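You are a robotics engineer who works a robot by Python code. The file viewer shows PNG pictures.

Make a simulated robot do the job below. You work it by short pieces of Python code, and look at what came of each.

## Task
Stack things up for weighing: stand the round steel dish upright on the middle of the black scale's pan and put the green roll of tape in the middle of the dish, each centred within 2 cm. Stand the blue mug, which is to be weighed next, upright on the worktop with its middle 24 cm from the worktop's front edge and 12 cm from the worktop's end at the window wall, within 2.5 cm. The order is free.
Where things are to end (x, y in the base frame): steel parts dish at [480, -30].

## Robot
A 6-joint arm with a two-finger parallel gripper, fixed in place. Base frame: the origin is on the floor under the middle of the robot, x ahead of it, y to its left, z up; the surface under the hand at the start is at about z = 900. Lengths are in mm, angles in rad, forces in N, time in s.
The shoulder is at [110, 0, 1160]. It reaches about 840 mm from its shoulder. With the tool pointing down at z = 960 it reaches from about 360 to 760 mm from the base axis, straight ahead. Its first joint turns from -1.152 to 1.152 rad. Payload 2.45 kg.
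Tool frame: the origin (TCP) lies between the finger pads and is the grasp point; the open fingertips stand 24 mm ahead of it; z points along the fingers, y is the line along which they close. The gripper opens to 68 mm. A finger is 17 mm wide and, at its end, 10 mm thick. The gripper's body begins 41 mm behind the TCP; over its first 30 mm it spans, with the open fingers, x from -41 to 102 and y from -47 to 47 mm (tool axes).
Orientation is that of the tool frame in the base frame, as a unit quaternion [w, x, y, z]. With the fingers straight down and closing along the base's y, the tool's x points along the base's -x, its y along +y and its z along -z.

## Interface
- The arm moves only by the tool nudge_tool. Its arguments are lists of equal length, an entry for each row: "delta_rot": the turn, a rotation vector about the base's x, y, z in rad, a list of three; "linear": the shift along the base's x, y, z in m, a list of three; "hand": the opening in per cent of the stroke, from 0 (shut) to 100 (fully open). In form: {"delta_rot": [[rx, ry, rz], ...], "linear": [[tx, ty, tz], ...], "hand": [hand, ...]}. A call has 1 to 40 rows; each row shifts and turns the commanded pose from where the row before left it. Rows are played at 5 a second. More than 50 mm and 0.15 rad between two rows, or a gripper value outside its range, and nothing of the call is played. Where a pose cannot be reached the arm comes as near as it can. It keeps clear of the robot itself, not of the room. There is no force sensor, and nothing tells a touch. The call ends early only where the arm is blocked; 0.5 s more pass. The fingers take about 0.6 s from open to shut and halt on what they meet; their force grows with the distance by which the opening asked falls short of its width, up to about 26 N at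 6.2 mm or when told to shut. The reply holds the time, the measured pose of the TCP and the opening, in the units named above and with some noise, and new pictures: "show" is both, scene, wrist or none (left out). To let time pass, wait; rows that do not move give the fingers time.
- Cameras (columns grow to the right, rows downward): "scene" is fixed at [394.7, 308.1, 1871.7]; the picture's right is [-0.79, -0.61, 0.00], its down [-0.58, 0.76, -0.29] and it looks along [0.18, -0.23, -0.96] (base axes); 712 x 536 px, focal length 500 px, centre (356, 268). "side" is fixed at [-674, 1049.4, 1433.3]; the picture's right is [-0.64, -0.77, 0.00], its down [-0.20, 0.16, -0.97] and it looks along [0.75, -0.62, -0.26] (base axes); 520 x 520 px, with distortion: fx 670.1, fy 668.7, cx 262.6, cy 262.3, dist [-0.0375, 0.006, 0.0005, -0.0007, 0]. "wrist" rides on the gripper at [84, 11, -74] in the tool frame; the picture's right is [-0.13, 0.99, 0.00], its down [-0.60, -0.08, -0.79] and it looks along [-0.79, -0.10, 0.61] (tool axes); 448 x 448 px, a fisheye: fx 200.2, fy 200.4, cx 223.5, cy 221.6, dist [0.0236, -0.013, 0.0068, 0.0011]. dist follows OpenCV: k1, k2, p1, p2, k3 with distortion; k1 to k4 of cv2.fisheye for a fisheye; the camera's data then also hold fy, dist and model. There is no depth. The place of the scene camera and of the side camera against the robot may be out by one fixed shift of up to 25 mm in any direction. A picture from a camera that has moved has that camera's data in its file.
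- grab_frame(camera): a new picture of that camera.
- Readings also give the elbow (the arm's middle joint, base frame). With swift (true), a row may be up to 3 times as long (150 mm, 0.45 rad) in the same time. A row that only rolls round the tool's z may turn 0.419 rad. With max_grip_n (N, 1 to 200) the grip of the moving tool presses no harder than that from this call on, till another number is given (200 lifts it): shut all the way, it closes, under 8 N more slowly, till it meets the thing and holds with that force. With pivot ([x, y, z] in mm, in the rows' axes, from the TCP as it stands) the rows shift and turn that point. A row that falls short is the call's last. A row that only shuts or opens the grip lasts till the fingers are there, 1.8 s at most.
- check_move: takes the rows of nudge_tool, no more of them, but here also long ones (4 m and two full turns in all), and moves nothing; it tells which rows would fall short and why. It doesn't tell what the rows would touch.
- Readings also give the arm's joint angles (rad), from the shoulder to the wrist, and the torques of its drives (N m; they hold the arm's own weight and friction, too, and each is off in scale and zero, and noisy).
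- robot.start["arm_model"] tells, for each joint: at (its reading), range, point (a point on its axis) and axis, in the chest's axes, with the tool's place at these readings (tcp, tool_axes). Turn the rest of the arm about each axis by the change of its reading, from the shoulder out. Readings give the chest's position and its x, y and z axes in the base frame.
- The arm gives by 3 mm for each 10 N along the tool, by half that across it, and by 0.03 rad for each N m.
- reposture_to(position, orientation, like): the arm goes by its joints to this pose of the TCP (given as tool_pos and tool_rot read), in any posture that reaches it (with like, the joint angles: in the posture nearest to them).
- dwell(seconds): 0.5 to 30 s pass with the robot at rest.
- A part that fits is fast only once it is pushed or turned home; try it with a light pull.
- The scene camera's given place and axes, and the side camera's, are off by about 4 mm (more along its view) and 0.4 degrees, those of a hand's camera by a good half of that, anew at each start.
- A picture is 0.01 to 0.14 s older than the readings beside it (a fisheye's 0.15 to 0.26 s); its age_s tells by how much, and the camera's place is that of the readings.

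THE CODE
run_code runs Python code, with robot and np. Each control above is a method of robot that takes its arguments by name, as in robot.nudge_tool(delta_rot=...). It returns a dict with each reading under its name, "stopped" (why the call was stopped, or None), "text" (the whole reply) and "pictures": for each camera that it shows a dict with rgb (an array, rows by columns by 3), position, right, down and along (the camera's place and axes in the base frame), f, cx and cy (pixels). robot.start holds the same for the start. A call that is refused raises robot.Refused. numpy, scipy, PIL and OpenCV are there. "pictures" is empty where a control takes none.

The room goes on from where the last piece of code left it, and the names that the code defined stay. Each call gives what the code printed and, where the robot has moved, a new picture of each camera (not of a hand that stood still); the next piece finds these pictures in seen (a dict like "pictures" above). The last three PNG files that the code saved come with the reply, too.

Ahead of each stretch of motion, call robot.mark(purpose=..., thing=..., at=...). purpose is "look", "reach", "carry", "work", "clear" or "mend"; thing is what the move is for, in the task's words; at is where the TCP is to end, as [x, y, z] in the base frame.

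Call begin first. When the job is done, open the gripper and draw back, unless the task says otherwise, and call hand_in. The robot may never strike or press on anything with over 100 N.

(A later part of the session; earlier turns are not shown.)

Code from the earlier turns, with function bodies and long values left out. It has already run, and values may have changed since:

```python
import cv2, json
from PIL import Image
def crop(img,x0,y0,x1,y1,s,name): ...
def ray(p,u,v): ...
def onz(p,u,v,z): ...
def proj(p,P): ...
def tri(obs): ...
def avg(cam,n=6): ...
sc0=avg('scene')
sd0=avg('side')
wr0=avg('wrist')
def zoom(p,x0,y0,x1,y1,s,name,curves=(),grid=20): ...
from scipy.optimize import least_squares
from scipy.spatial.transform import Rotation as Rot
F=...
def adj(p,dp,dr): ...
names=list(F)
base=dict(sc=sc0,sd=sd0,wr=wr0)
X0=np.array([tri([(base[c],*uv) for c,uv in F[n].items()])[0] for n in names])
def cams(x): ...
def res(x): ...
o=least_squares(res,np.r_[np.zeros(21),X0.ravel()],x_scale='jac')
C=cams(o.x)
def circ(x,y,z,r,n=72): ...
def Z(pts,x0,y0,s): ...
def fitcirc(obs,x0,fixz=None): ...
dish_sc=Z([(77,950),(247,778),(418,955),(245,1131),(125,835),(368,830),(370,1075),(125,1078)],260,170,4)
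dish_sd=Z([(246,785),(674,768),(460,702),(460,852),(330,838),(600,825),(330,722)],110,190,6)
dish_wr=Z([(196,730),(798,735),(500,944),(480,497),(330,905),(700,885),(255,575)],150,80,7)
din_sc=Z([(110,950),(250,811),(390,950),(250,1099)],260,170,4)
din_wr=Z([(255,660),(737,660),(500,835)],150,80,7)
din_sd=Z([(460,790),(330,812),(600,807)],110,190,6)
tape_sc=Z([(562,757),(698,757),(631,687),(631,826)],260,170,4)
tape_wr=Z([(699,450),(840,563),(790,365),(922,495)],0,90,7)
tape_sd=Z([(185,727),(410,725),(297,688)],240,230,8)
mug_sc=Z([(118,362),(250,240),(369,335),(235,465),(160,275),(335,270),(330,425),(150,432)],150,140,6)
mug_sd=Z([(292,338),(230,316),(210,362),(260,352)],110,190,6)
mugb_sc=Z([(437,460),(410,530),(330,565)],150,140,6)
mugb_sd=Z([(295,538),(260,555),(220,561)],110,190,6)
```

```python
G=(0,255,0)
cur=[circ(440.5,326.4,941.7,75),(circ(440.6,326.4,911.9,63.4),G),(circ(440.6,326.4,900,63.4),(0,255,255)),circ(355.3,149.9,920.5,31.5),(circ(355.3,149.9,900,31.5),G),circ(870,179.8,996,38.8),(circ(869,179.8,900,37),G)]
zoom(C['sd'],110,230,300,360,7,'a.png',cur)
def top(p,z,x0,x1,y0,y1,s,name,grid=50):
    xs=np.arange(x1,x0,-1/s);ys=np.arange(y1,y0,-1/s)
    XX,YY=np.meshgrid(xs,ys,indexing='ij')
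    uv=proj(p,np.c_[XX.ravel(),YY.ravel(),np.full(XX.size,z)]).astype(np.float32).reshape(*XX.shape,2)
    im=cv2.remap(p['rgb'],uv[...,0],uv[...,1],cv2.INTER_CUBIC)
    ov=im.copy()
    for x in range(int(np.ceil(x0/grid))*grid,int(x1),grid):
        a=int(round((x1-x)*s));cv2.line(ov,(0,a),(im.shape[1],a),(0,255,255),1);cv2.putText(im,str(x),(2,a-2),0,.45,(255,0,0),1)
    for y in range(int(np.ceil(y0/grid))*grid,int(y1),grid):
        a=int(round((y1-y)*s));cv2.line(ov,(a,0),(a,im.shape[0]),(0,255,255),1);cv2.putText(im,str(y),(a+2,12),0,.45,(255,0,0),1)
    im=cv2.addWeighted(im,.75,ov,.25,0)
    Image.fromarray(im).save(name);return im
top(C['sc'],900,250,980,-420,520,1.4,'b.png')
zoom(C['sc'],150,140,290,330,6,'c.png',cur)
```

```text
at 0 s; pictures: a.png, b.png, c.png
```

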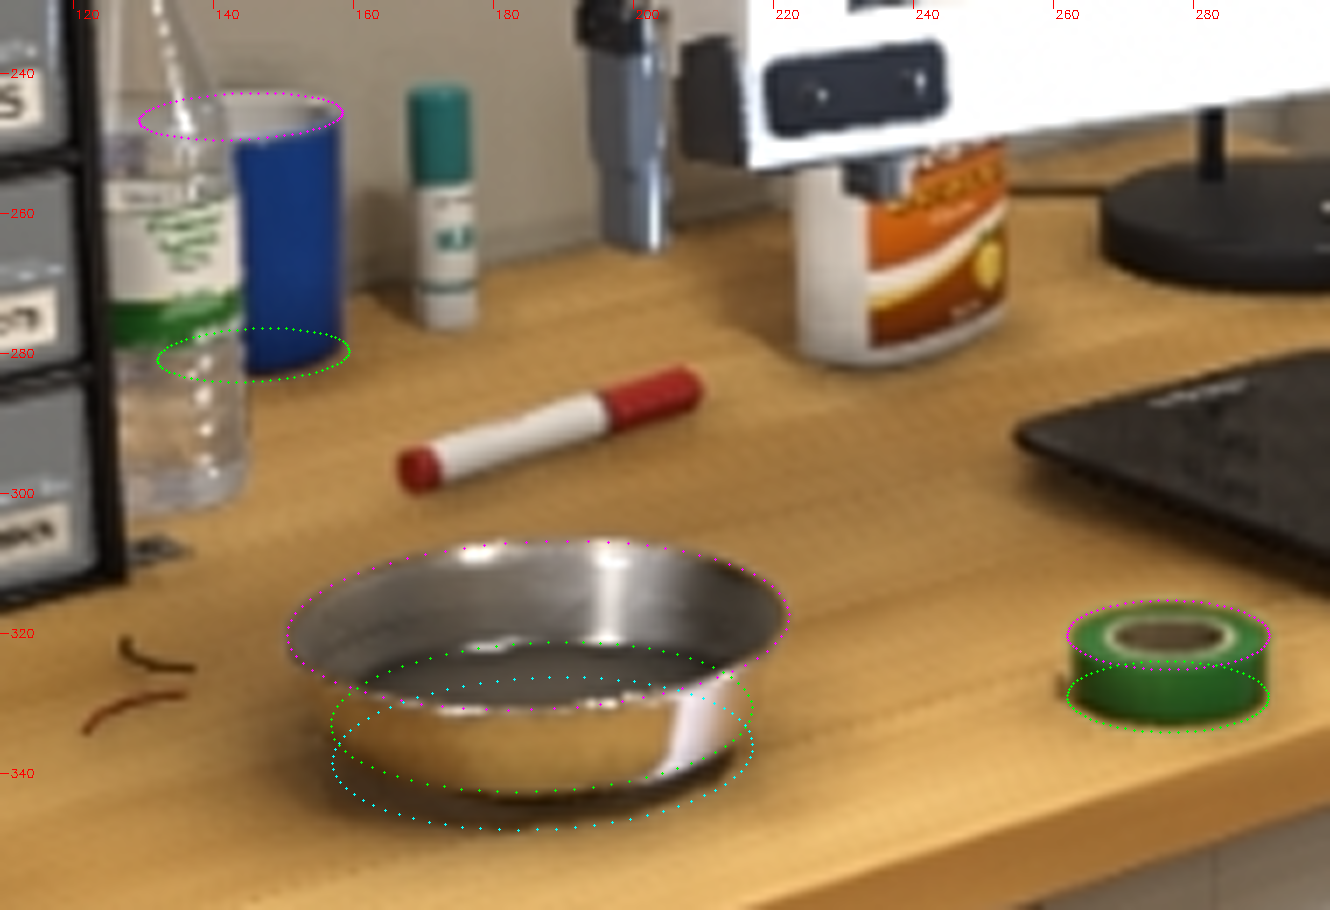

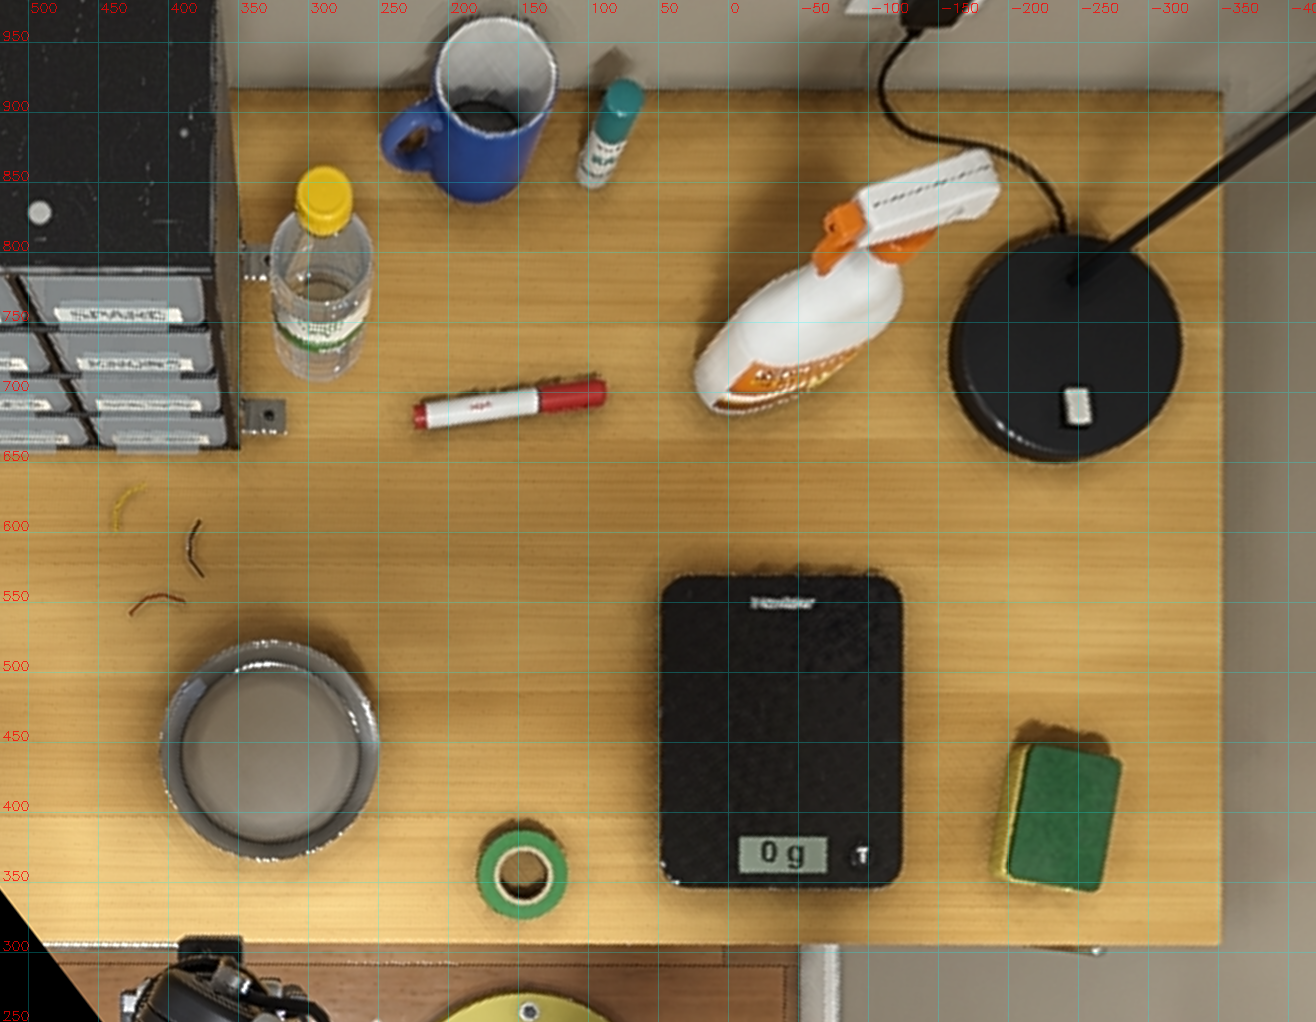

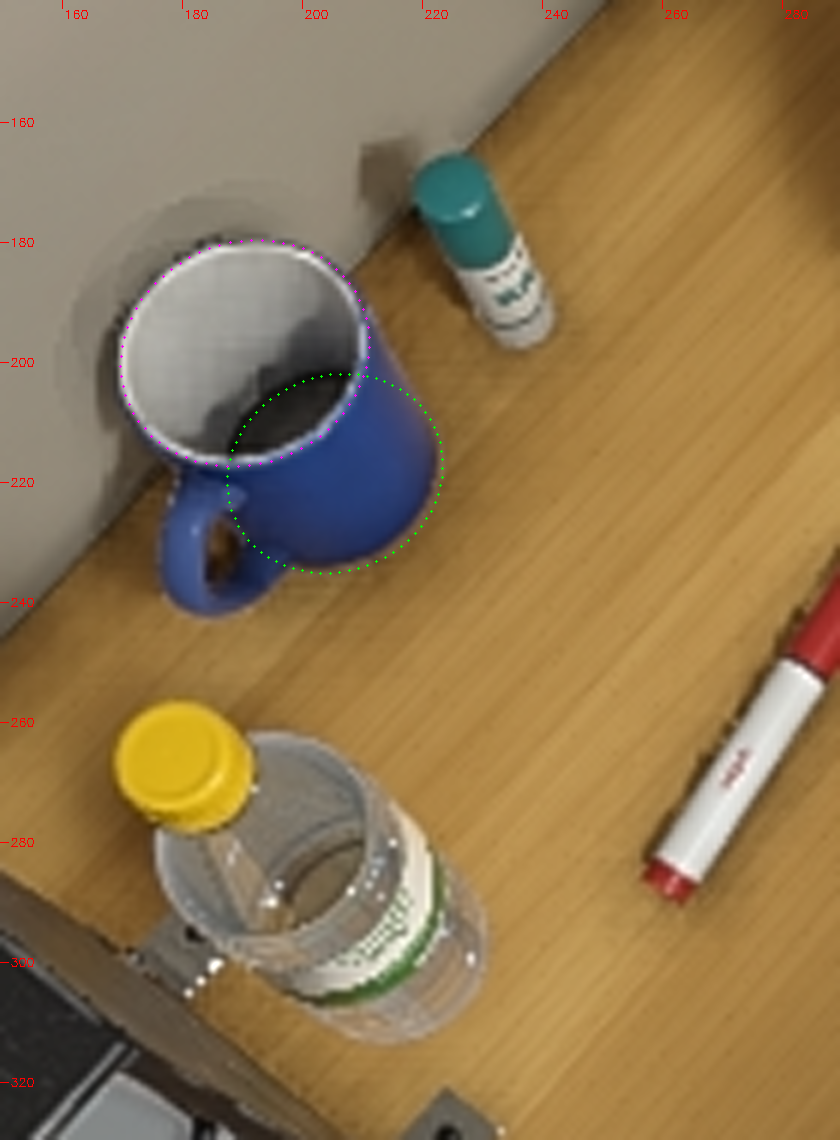

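```python
zoom(C['sd'],220,100,370,260,7,'a.png',grid=10)
zoom(C['sc'],280,0,520,220,5,'b.png',grid=10)
zoom(C['sc'],540,150,712,400,5,'c.png',grid=10)
print('sponge',tri([(C['sc'],507.8,200.8),(C['wr'],23.5,202.5)]))
for uv in [(659,273),(677,250),(712,307)]:
    o_,d_=ray(C['sc'],*uv);print(uv,[ (o_+d_*(y-o_[1])/d_[1]).round() for y in(-300,-350)])
```

```text
sponge (array([ 393.0907, -215.9367,  935.1973]), [1.2, 1.2])
(659, 273) [array([  63., -300.,  878.]), array([  37., -350.,  798.])]
(677, 250) [array([  89., -300.,  976.]), array([  65., -350.,  904.])]
(712, 307) [array([ -54., -300.,  880.]), array([ -89., -350.,  799.])]
at 0 s; pictures: a.png, b.png, c.png
```

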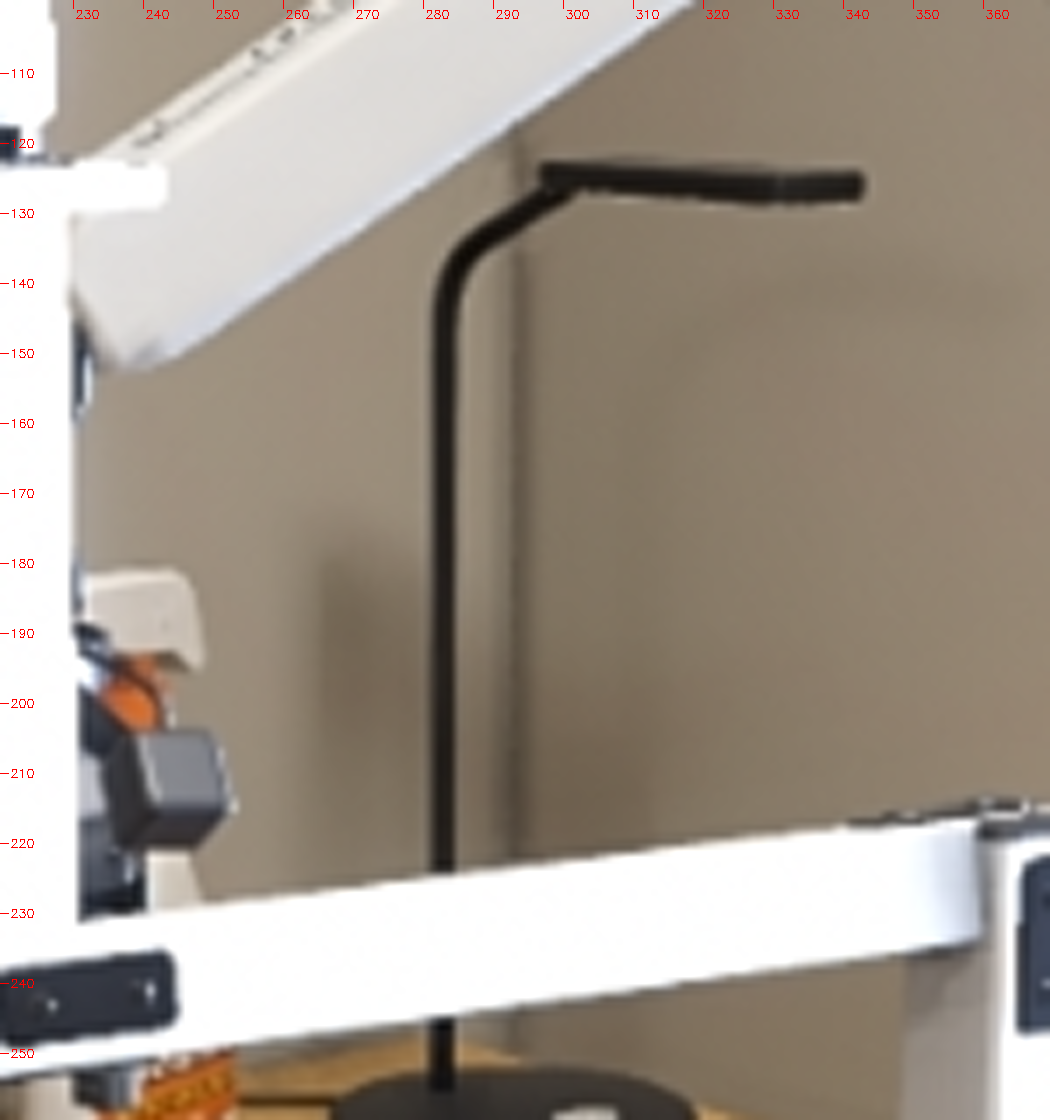

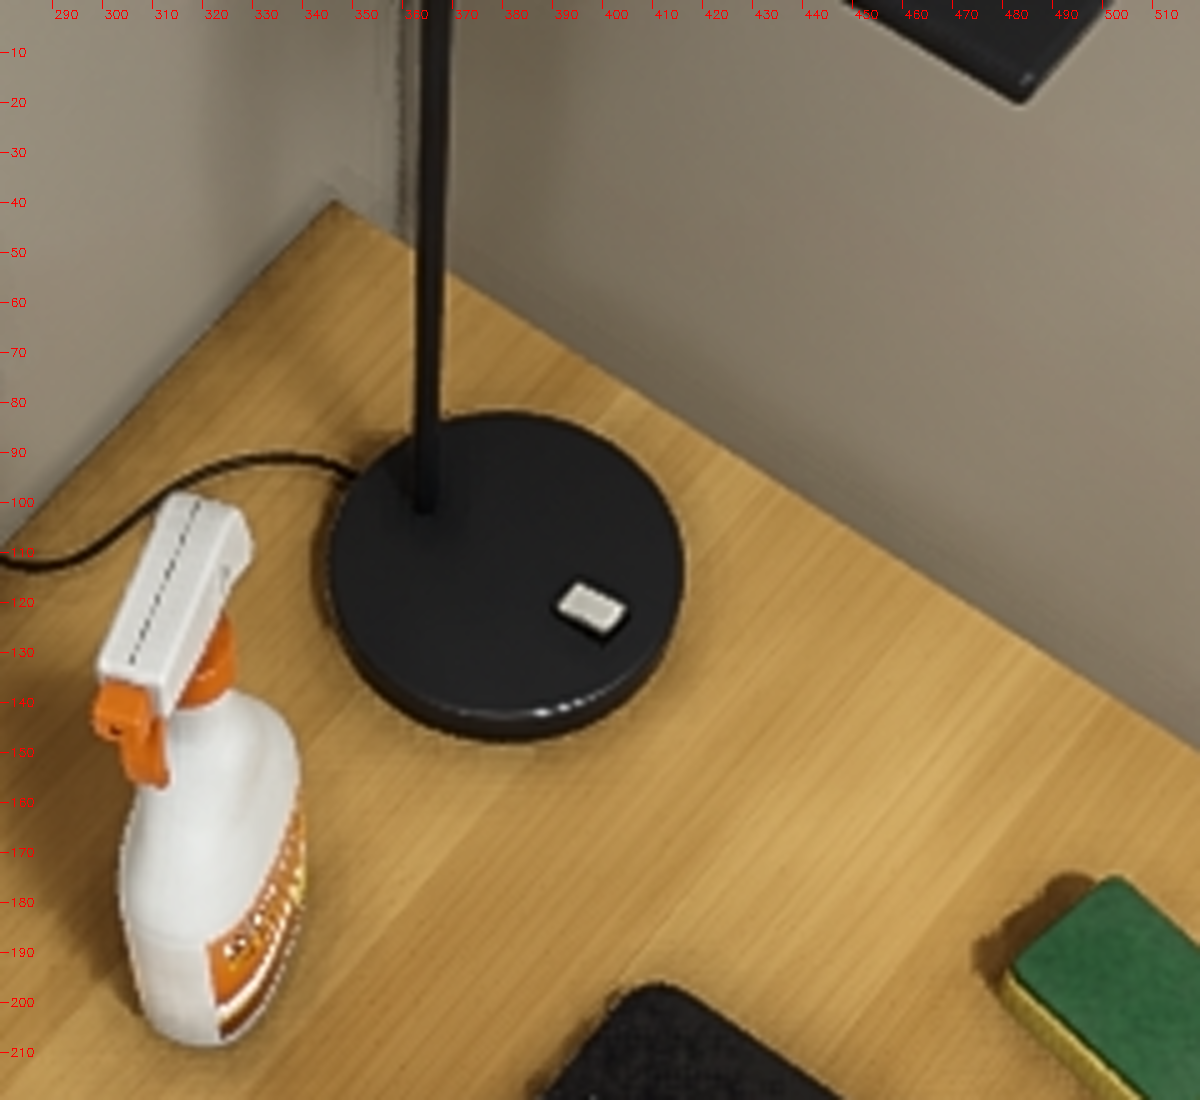

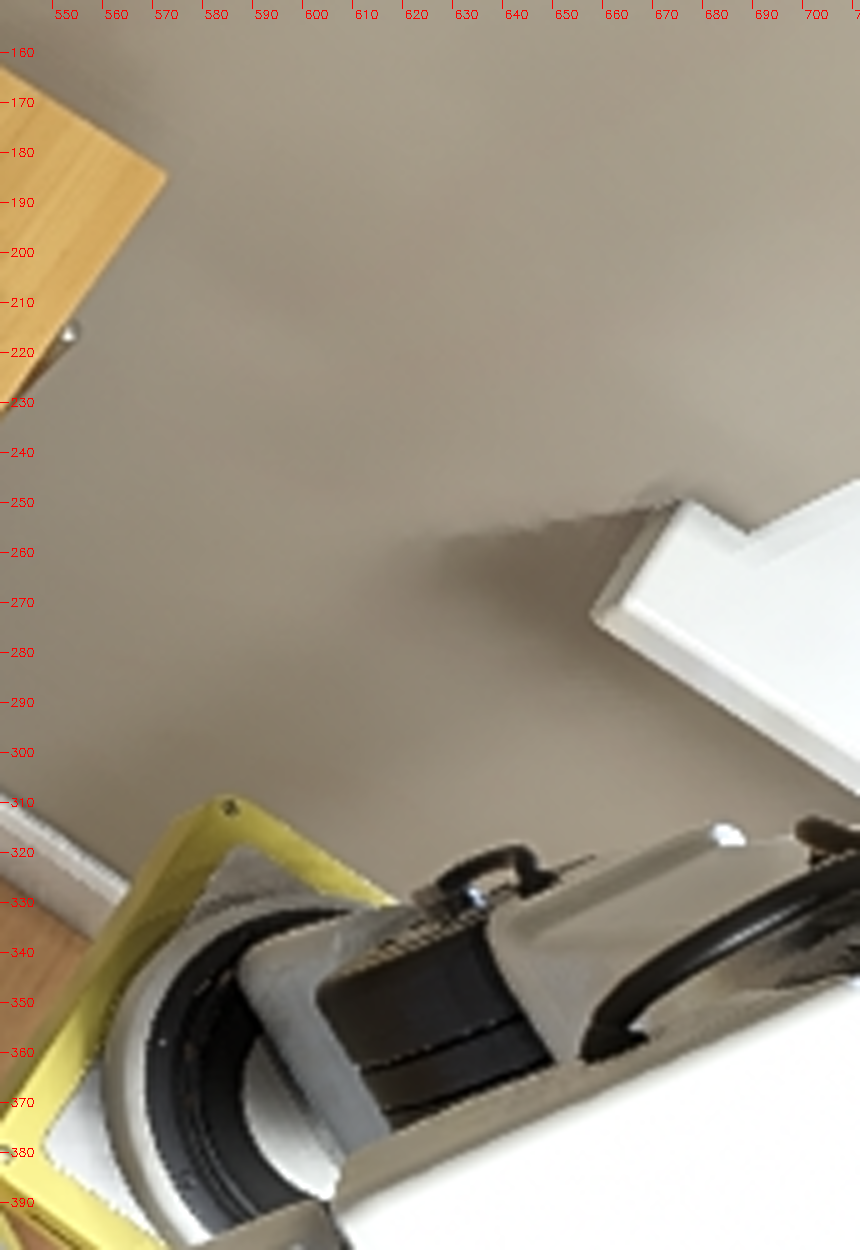

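```python
print('lamp head',tri([(C['sc'],484,18),(C['sd'],331,126)]))
print('spray',tri([(C['sc'],322,101),(C['sd'],243,182)]))
from scipy.interpolate import CubicSpline, PchipInterpolator
from scipy.spatial.transform import Slerp
R0=Rot.from_matrix(np.diag([-1.,1,-1]))
def ori(yaw=0,pitch=0,roll=0):
    # pitch>0: fingers swing to +x ; roll>0: fingers swing to +y
    return Rot.from_euler('z',yaw,degrees=True)*Rot.from_euler('y',-pitch,degrees=True)*Rot.from_euler('x',roll,degrees=True)*R0
def q2R(q): return Rot.from_quat([q[1],q[2],q[3],q[0]])
cmd=dict(p=np.array([293.0,351.5,1124.4]),R=R0,h=100.)
def plan(wps,v=170,w=0.55,start=None,ramp=3,endslow=1):
    st=start or cmd
    P=[st['p']]+[np.array(a[0],float) for a in wps];Rs=[st['R']]+[a[1] for a in wps];H=[st['h']]+[a[2] for a in wps]
    T=[0]
    for i in range(1,len(P)): T.append(T[-1]+max(np.linalg.norm(P[i]-P[i-1])/v,(Rs[i]*Rs[i-1].inv()).magnitude()/w,1e-3))
    T=np.array(T);rv=np.array([(r*Rs[0].inv()).as_rotvec() for r in Rs])
    f=PchipInterpolator(T,np.c_[np.array(P),rv,H])
    tt=np.linspace(0,T[-1],600);Y=f(tt)
    ds=np.maximum(np.linalg.norm(np.diff(Y[:,:3],axis=0),axis=1)/v,np.linalg.norm(np.diff(Y[:,3:6],axis=0),axis=1)/w)+1e-9
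    s=np.r_[0,np.cumsum(ds)]
    for n in range(1,200):
        k=np.arange(n)+.5;wt=np.minimum(1,np.minimum(k/ramp,(n-k)/(ramp*endslow)))
        if wt.sum()*.2>=s[-1]: break
    ss=np.cumsum(wt)/wt.sum()*s[-1];Y=f(np.interp(ss,s,tt))
    rows=dict(delta_rot=[],linear=[],hand=[]);p=P[0];R=Rs[0];poses=[]
    for y in Y:
        Rn=Rot.from_rotvec(y[3:6])*Rs[0]
        rows['linear'].append(((y[:3]-p)/1000).tolist());rows['delta_rot'].append((Rn*R.inv()).as_rotvec().tolist());rows['hand'].append(float(np.clip(y[6],0,100)))
        p=y[:3];R=Rn;poses.append((p,R))
    return rows,dict(p=p.copy(),R=R,h=float(H[-1])),poses
def report(r):
    Rm=q2R(r['tool_rot'])
    print('t',r['time'],'stopped',r['stopped'],'pos',r['tool_pos'],'err',(np.array(r['tool_pos'])-cmd['p']).round(1),'rot err',(Rm*cmd['R'].inv()).as_rotvec().round(3),'grip',r['grip_width'],'\nq',r['joint angles'],'tau',r['joint torques'])
def go(wps,extra={},**k):
    global last
    rows,end,_=plan(wps,**k)
    last=robot.nudge_tool(**rows,**extra);cmd.update(end);print(len(rows['hand']),'rows');report(last);return last
def grip(h,**extra):
    global last
    last=robot.nudge_tool(delta_rot=[[0,0,0]],linear=[[0,0,0]],hand=[h],**extra);cmd['h']=float(h);report(last);return last
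def chk(poses):
    p=cmd['p'];R=cmd['R'];rows=dict(delta_rot=[],linear=[],hand=[])
    for a in poses:
        rows['linear'].append(((np.array(a[0])-p)/1000).tolist());rows['delta_rot'].append((a[1]*R.inv()).as_rotvec().tolist());rows['hand'].append(50);p=np.array(a[0],float);R=a[1]
    print(robot.check_move(**rows)['text'])
print(ori(0,0,-21).as_matrix(),ori(0,48).as_matrix())
Rd=ori(0,0,-21);Rm_=ori(-3,48)
chk([([440,415,990],Rd),([440,401,944],Rd),([440,401,1000],Rd),([480,45,1000],Rd),([480,45,964],Rd),([480,60,1010],Rd),([355,150,990],R0),([355,150,927],R0),([355,150,1020],R0),([480,-30,1020],R0),([480,-30,960],R0),([480,-30,1040],R0),([650,140,1080],Rm_),([840,147,1050],Rm_),([864,146,996],Rm_),([850,146,1030],Rm_),([600,120,1100],Rm_),([528,-260,1080],ori(-28,48)),([528,-260,996],ori(-28,48))])
```

```text
lamp head (array([ 557.546, -207.567, 1314.705]), [0.1, 0.1])
spray (array([ 723.9117,  -49.1721, 1165.1008]), [1.6, 1.6])
[[-1.      0.      0.    ]
 [ 0.      0.9336 -0.3584]
 [-0.     -0.3584 -0.9336]] [[-0.6691  0.      0.7431]
 [ 0.      1.      0.    ]
 [-0.7431  0.     -0.6691]]
would fall short: row 18, 19 (row 18: joint 4 at its end (1 is at the shoulder); short by 120.0 mm and 0.122 rad; another posture of the arm reaches the last pose)
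at 0 s; pictures: scene, wrist, side
```

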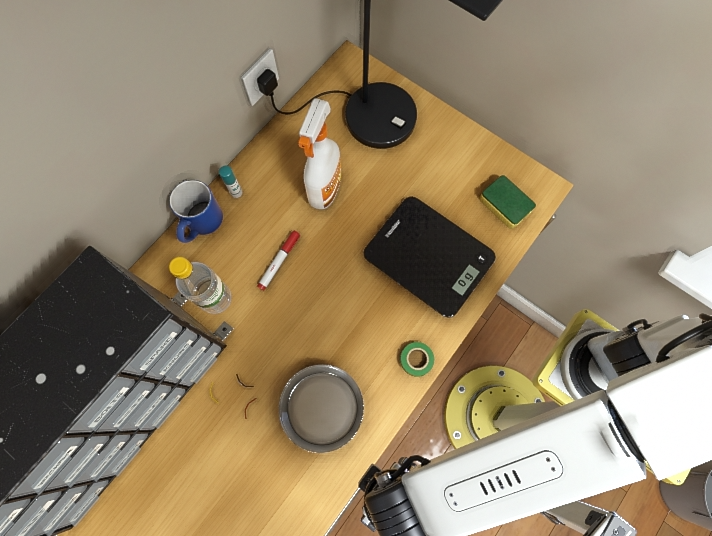

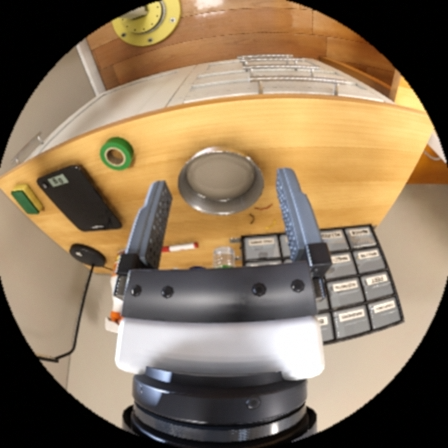

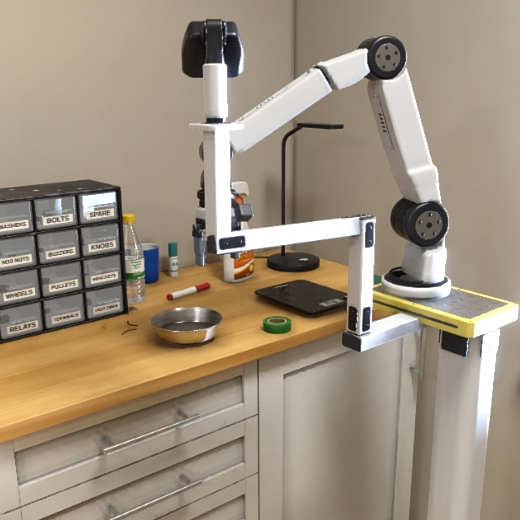

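```python
Rd=ori(0,0,-21);zd=Rd.apply([0,0,1])
gd=np.array([440.5,401.5,943.5])
robot.mark(purpose='reach',thing='round steel dish',at=gd.tolist())
go([(gd-zd*110+[-25,-12,0],ori(0,0,-17),55),(gd-zd*55,Rd,45)])
w1=avg('wrist',4);s1=avg('side',4)
def fingers(p,R,op):
    pts=[]
    for s in(-1,1):
        for x in(-8.5,8.5):
            for z in np.arange(-20,25,2): pts.append([x,s*op/2,z])
        for x in np.arange(-8.5,9,1.7): pts.append([x,s*op/2,24]);pts.append([x,s*(op/2+10),24])
    return np.array(p)+R.apply(pts)
fg=fingers(last['tool_pos'],q2R(last['tool_rot']),last['grip_width'])
zoom(w1,60,60,380,320,4,'a.png',[circ(440.5,326.4,941.7,75,144),(circ(440.6,326.4,911.9,63.4),G),(fg,(255,0,0))])
zoom(adj(s1,o.x[0:3]+o.x[9:12],o.x[12:15]),90,220,260,360,7,'b.png',[circ(440.5,326.4,941.7,75),(fg,(255,0,0))])
```

```text
10 rows
t 2.6 stopped None pos [441.5, 421.7, 996.1] err [1.  0.5 1.3] rot err [ 0.     0.002 -0.002] grip 30.3 
q [-0.97, 0.979, 0.0, 1.134, -0.206, 1.342, 1.052] tau [-0.52, -13.07, 0.04, -4.18, -0.1, 0.24, -0.03]
at 3 s; pictures: scene, wrist, side, a.png, b.png
```

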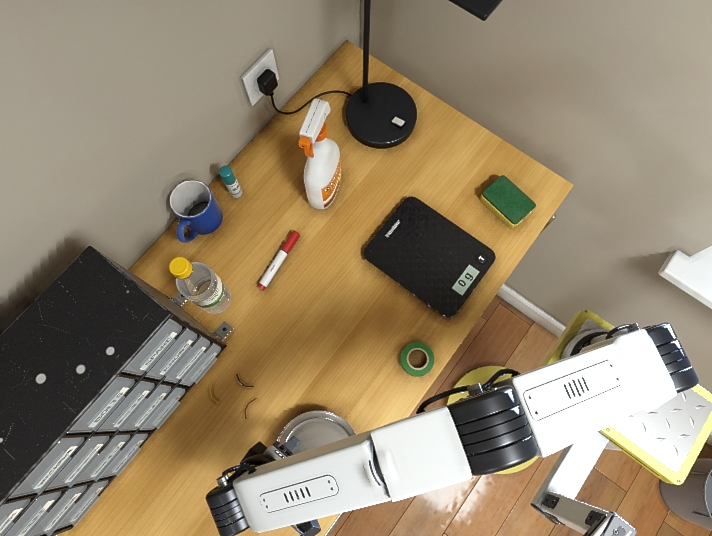

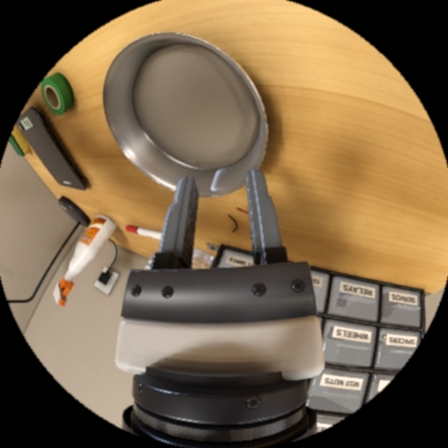

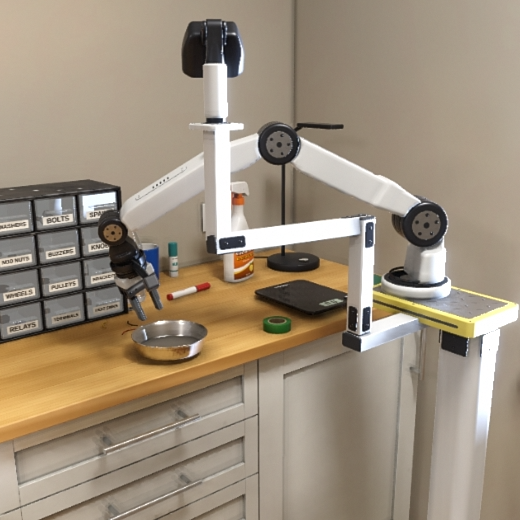

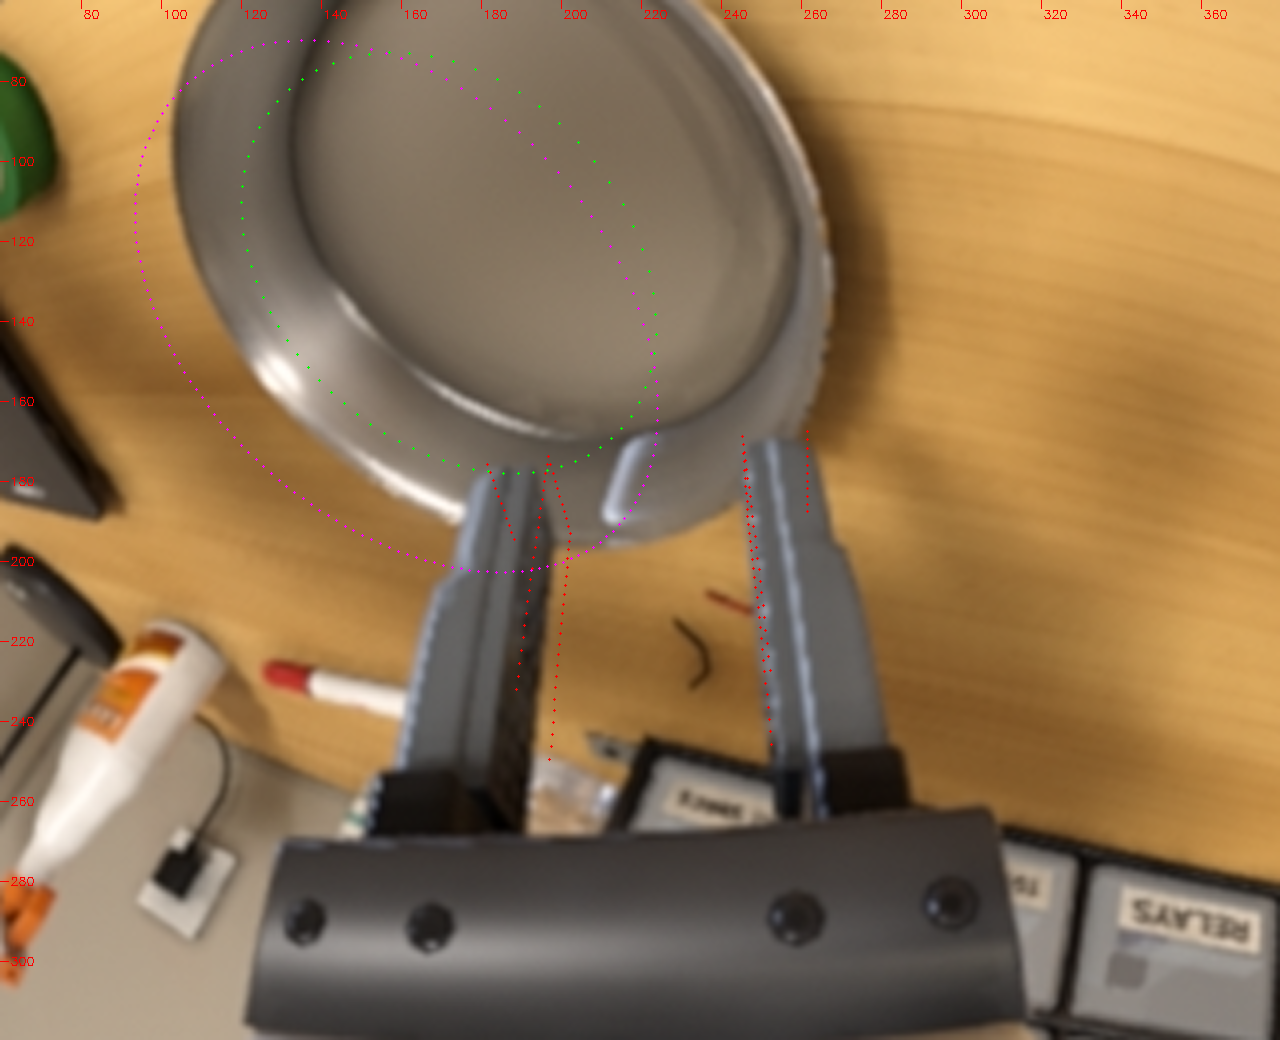

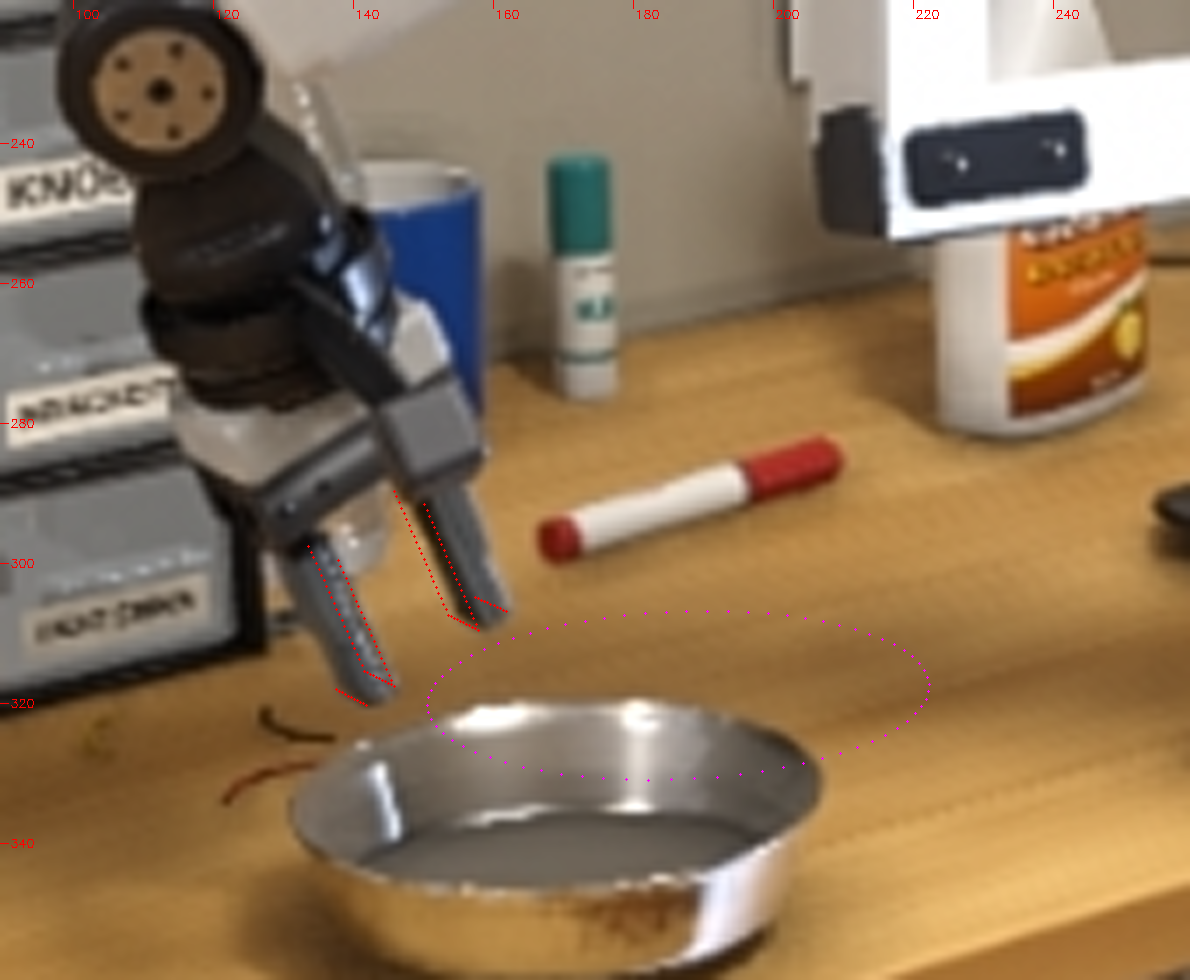

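```python
def fixsd(p): return adj(p,o.x[0:3]+o.x[9:12],o.x[12:15])
def fixsc(p): return adj(p,o.x[0:3]+o.x[3:6],o.x[6:9])
w1b=avg('wrist',4);s1b=fixsd(avg('side',4));c1=fixsc(avg('scene',4))
print('change between still pictures',np.abs(w1b['rgb'].astype(float)-w1['rgb']).mean(),np.percentile(np.abs(w1b['rgb'].astype(float)-w1['rgb']),99.9))
zoom(w1b,80,10,300,220,5,'a.png')
zoom(s1b,110,290,240,380,8,'b.png',grid=10)
d=np.abs(c1['rgb'].astype(float)-sc0['rgb']).max(2)
Image.fromarray(np.clip(d*3,0,255).astype(np.uint8)).resize((1068,804)).save('c.png')
```

```text
change between still pictures 3.067892684417517 8.0
at 3 s; pictures: a.png, b.png, c.png
```

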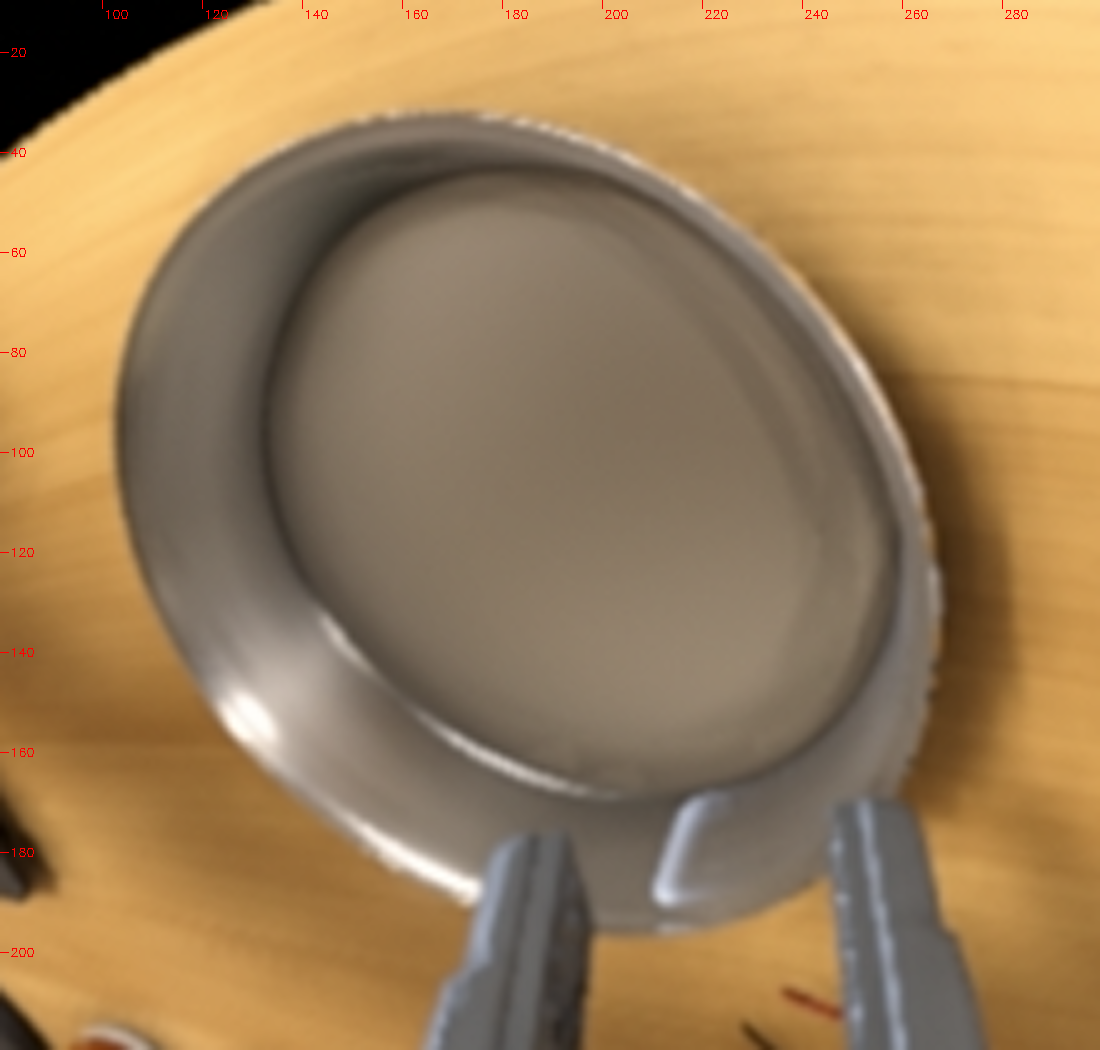

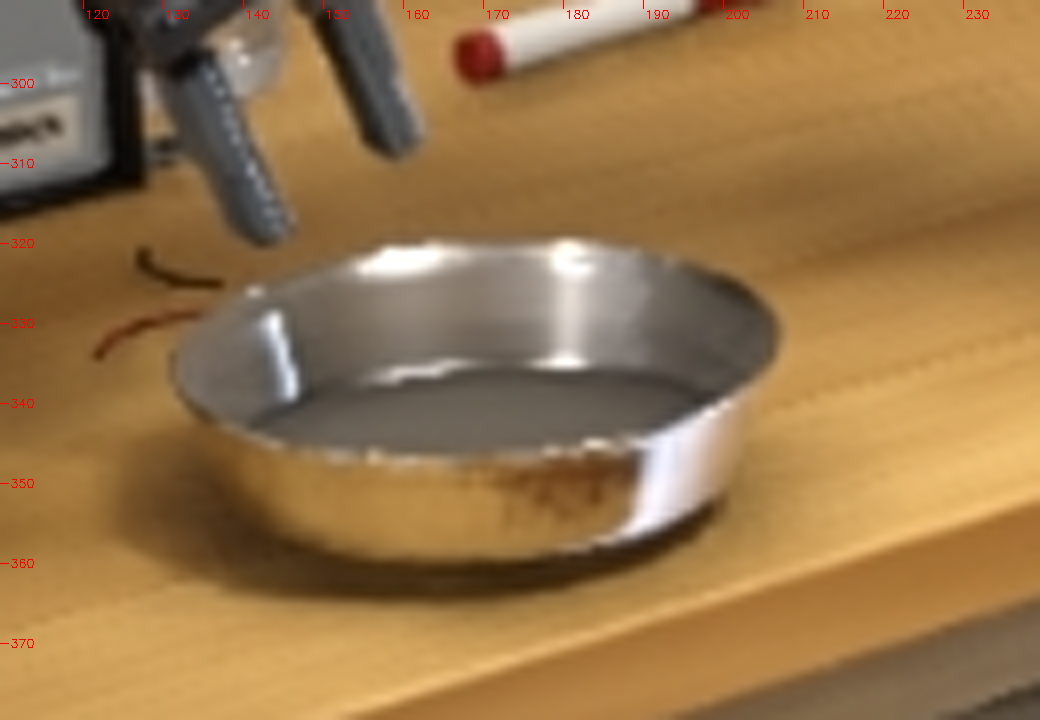

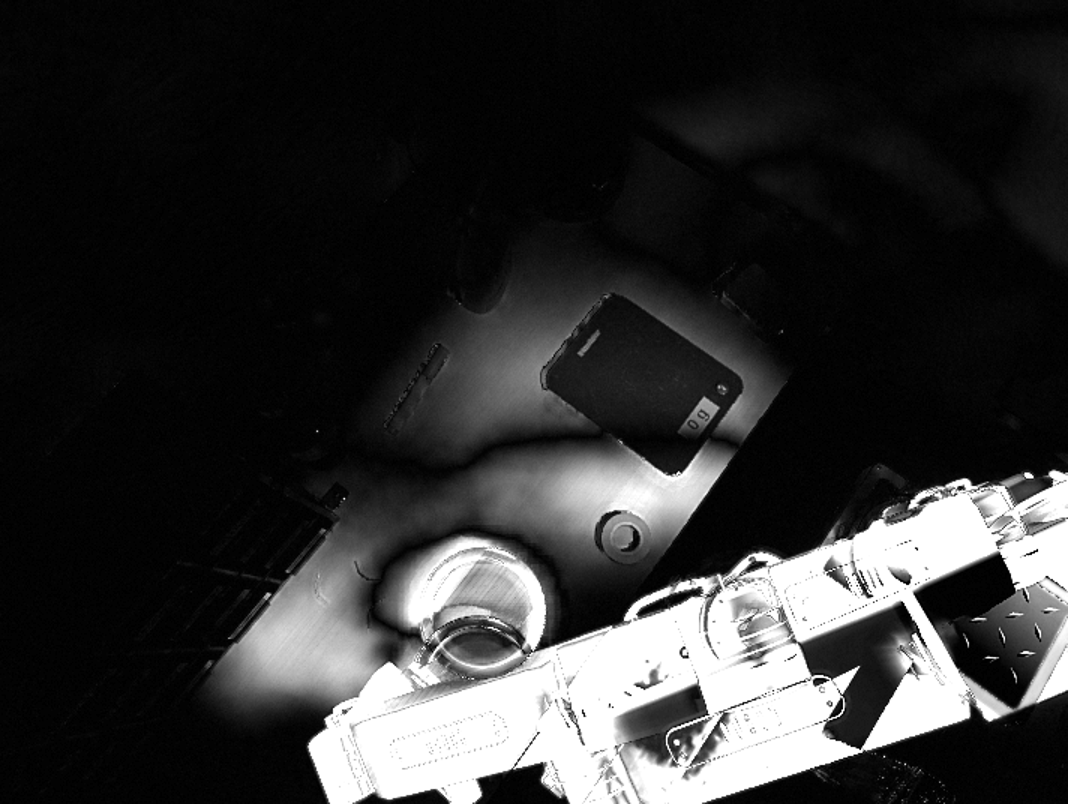

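```python
dw=Z([(114,420),(440,111),(943,610),(650,936),(200,205),(800,280),(190,675),(400,870),(790,895),(650,170)],80,10,5)
ds=Z([(172,370),(781,335),(480,239),(450,460),(260,440),(700,412),(300,275),(690,262)],110,290,8)
print('rim both',fitcirc([(w1b,dw),(s1b,ds)],[400,400,941,75]))
print('rim wrist z fixed',fitcirc([(w1b,dw)],[400,400,941,75],fixz=941.7))
print('rim side z fixed',fitcirc([(s1b,ds)],[400,400,941,75],fixz=941.7))
fw=Z([(266,420),(520,166),(898,560),(650,798),(330,245),(740,245),(350,655),(820,735)],80,10,5)
fs=Z([(500,367),(255,428),(700,400),(380,385)],110,290,8)
print('floor',fitcirc([(w1b,fw),(s1b,fs)],[400,400,912,63]))
print(last['tool_pos'],w1b['position'],np.array(last['tool_pos'])+q2R(last['tool_rot']).apply([84,11,-74]))
```

```text
rim both (array([432.8, 344.7, 923. ,  88.7]), np.float64(3.82))
rim wrist z fixed (array([ 422. ,  358.4, -167. ,   77.1]), np.float64(0.59))
rim side z fixed (array([391.1, 399.6, 907.7,  75.1]), np.float64(0.28))
floor (array([436. , 337.8, 880.8,  79. ]), np.float64(2.61))
[441.5, 421.7, 996.1] [ 357.2  459.3 1061.3] [ 357.6905  458.6601 1061.391 ]
at 3 s; pictures: none, as the robot has not moved
```

```python
r=robot.grab_frame(camera='wrist');print(r['text'],r['pictures']['wrist']['age_s'])
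r=robot.dwell(seconds=1.0);report(r)
w2=avg('wrist',4);s2=fixsd(avg('side',4));c2=fixsc(avg('scene',4))
cur=[circ(391.1,399.6,941.7,75,144),(circ(422,358.4,941.7,75,144),G)]
zoom(w2,40,0,448,300,3,'a.png',cur)
zoom(s2,90,290,240,400,8,'b.png',cur,grid=10)
zoom(c2,240,340,420,536,5,'c.png',cur,grid=10)
```

```text
taken 0.196
t 4.0 stopped None pos [441.3, 421.8, 996.3] err [0.8 0.6 1.5] rot err [ 0.     0.002 -0.002] grip 30.3 
q [-0.97, 0.977, 0.0, 1.134, -0.206, 1.342, 1.052] tau [-0.24, -12.75, 0.06, -4.43, -0.11, 0.29, 0.0]
at 4 s; pictures: scene, wrist, side, a.png, b.png, c.png
```

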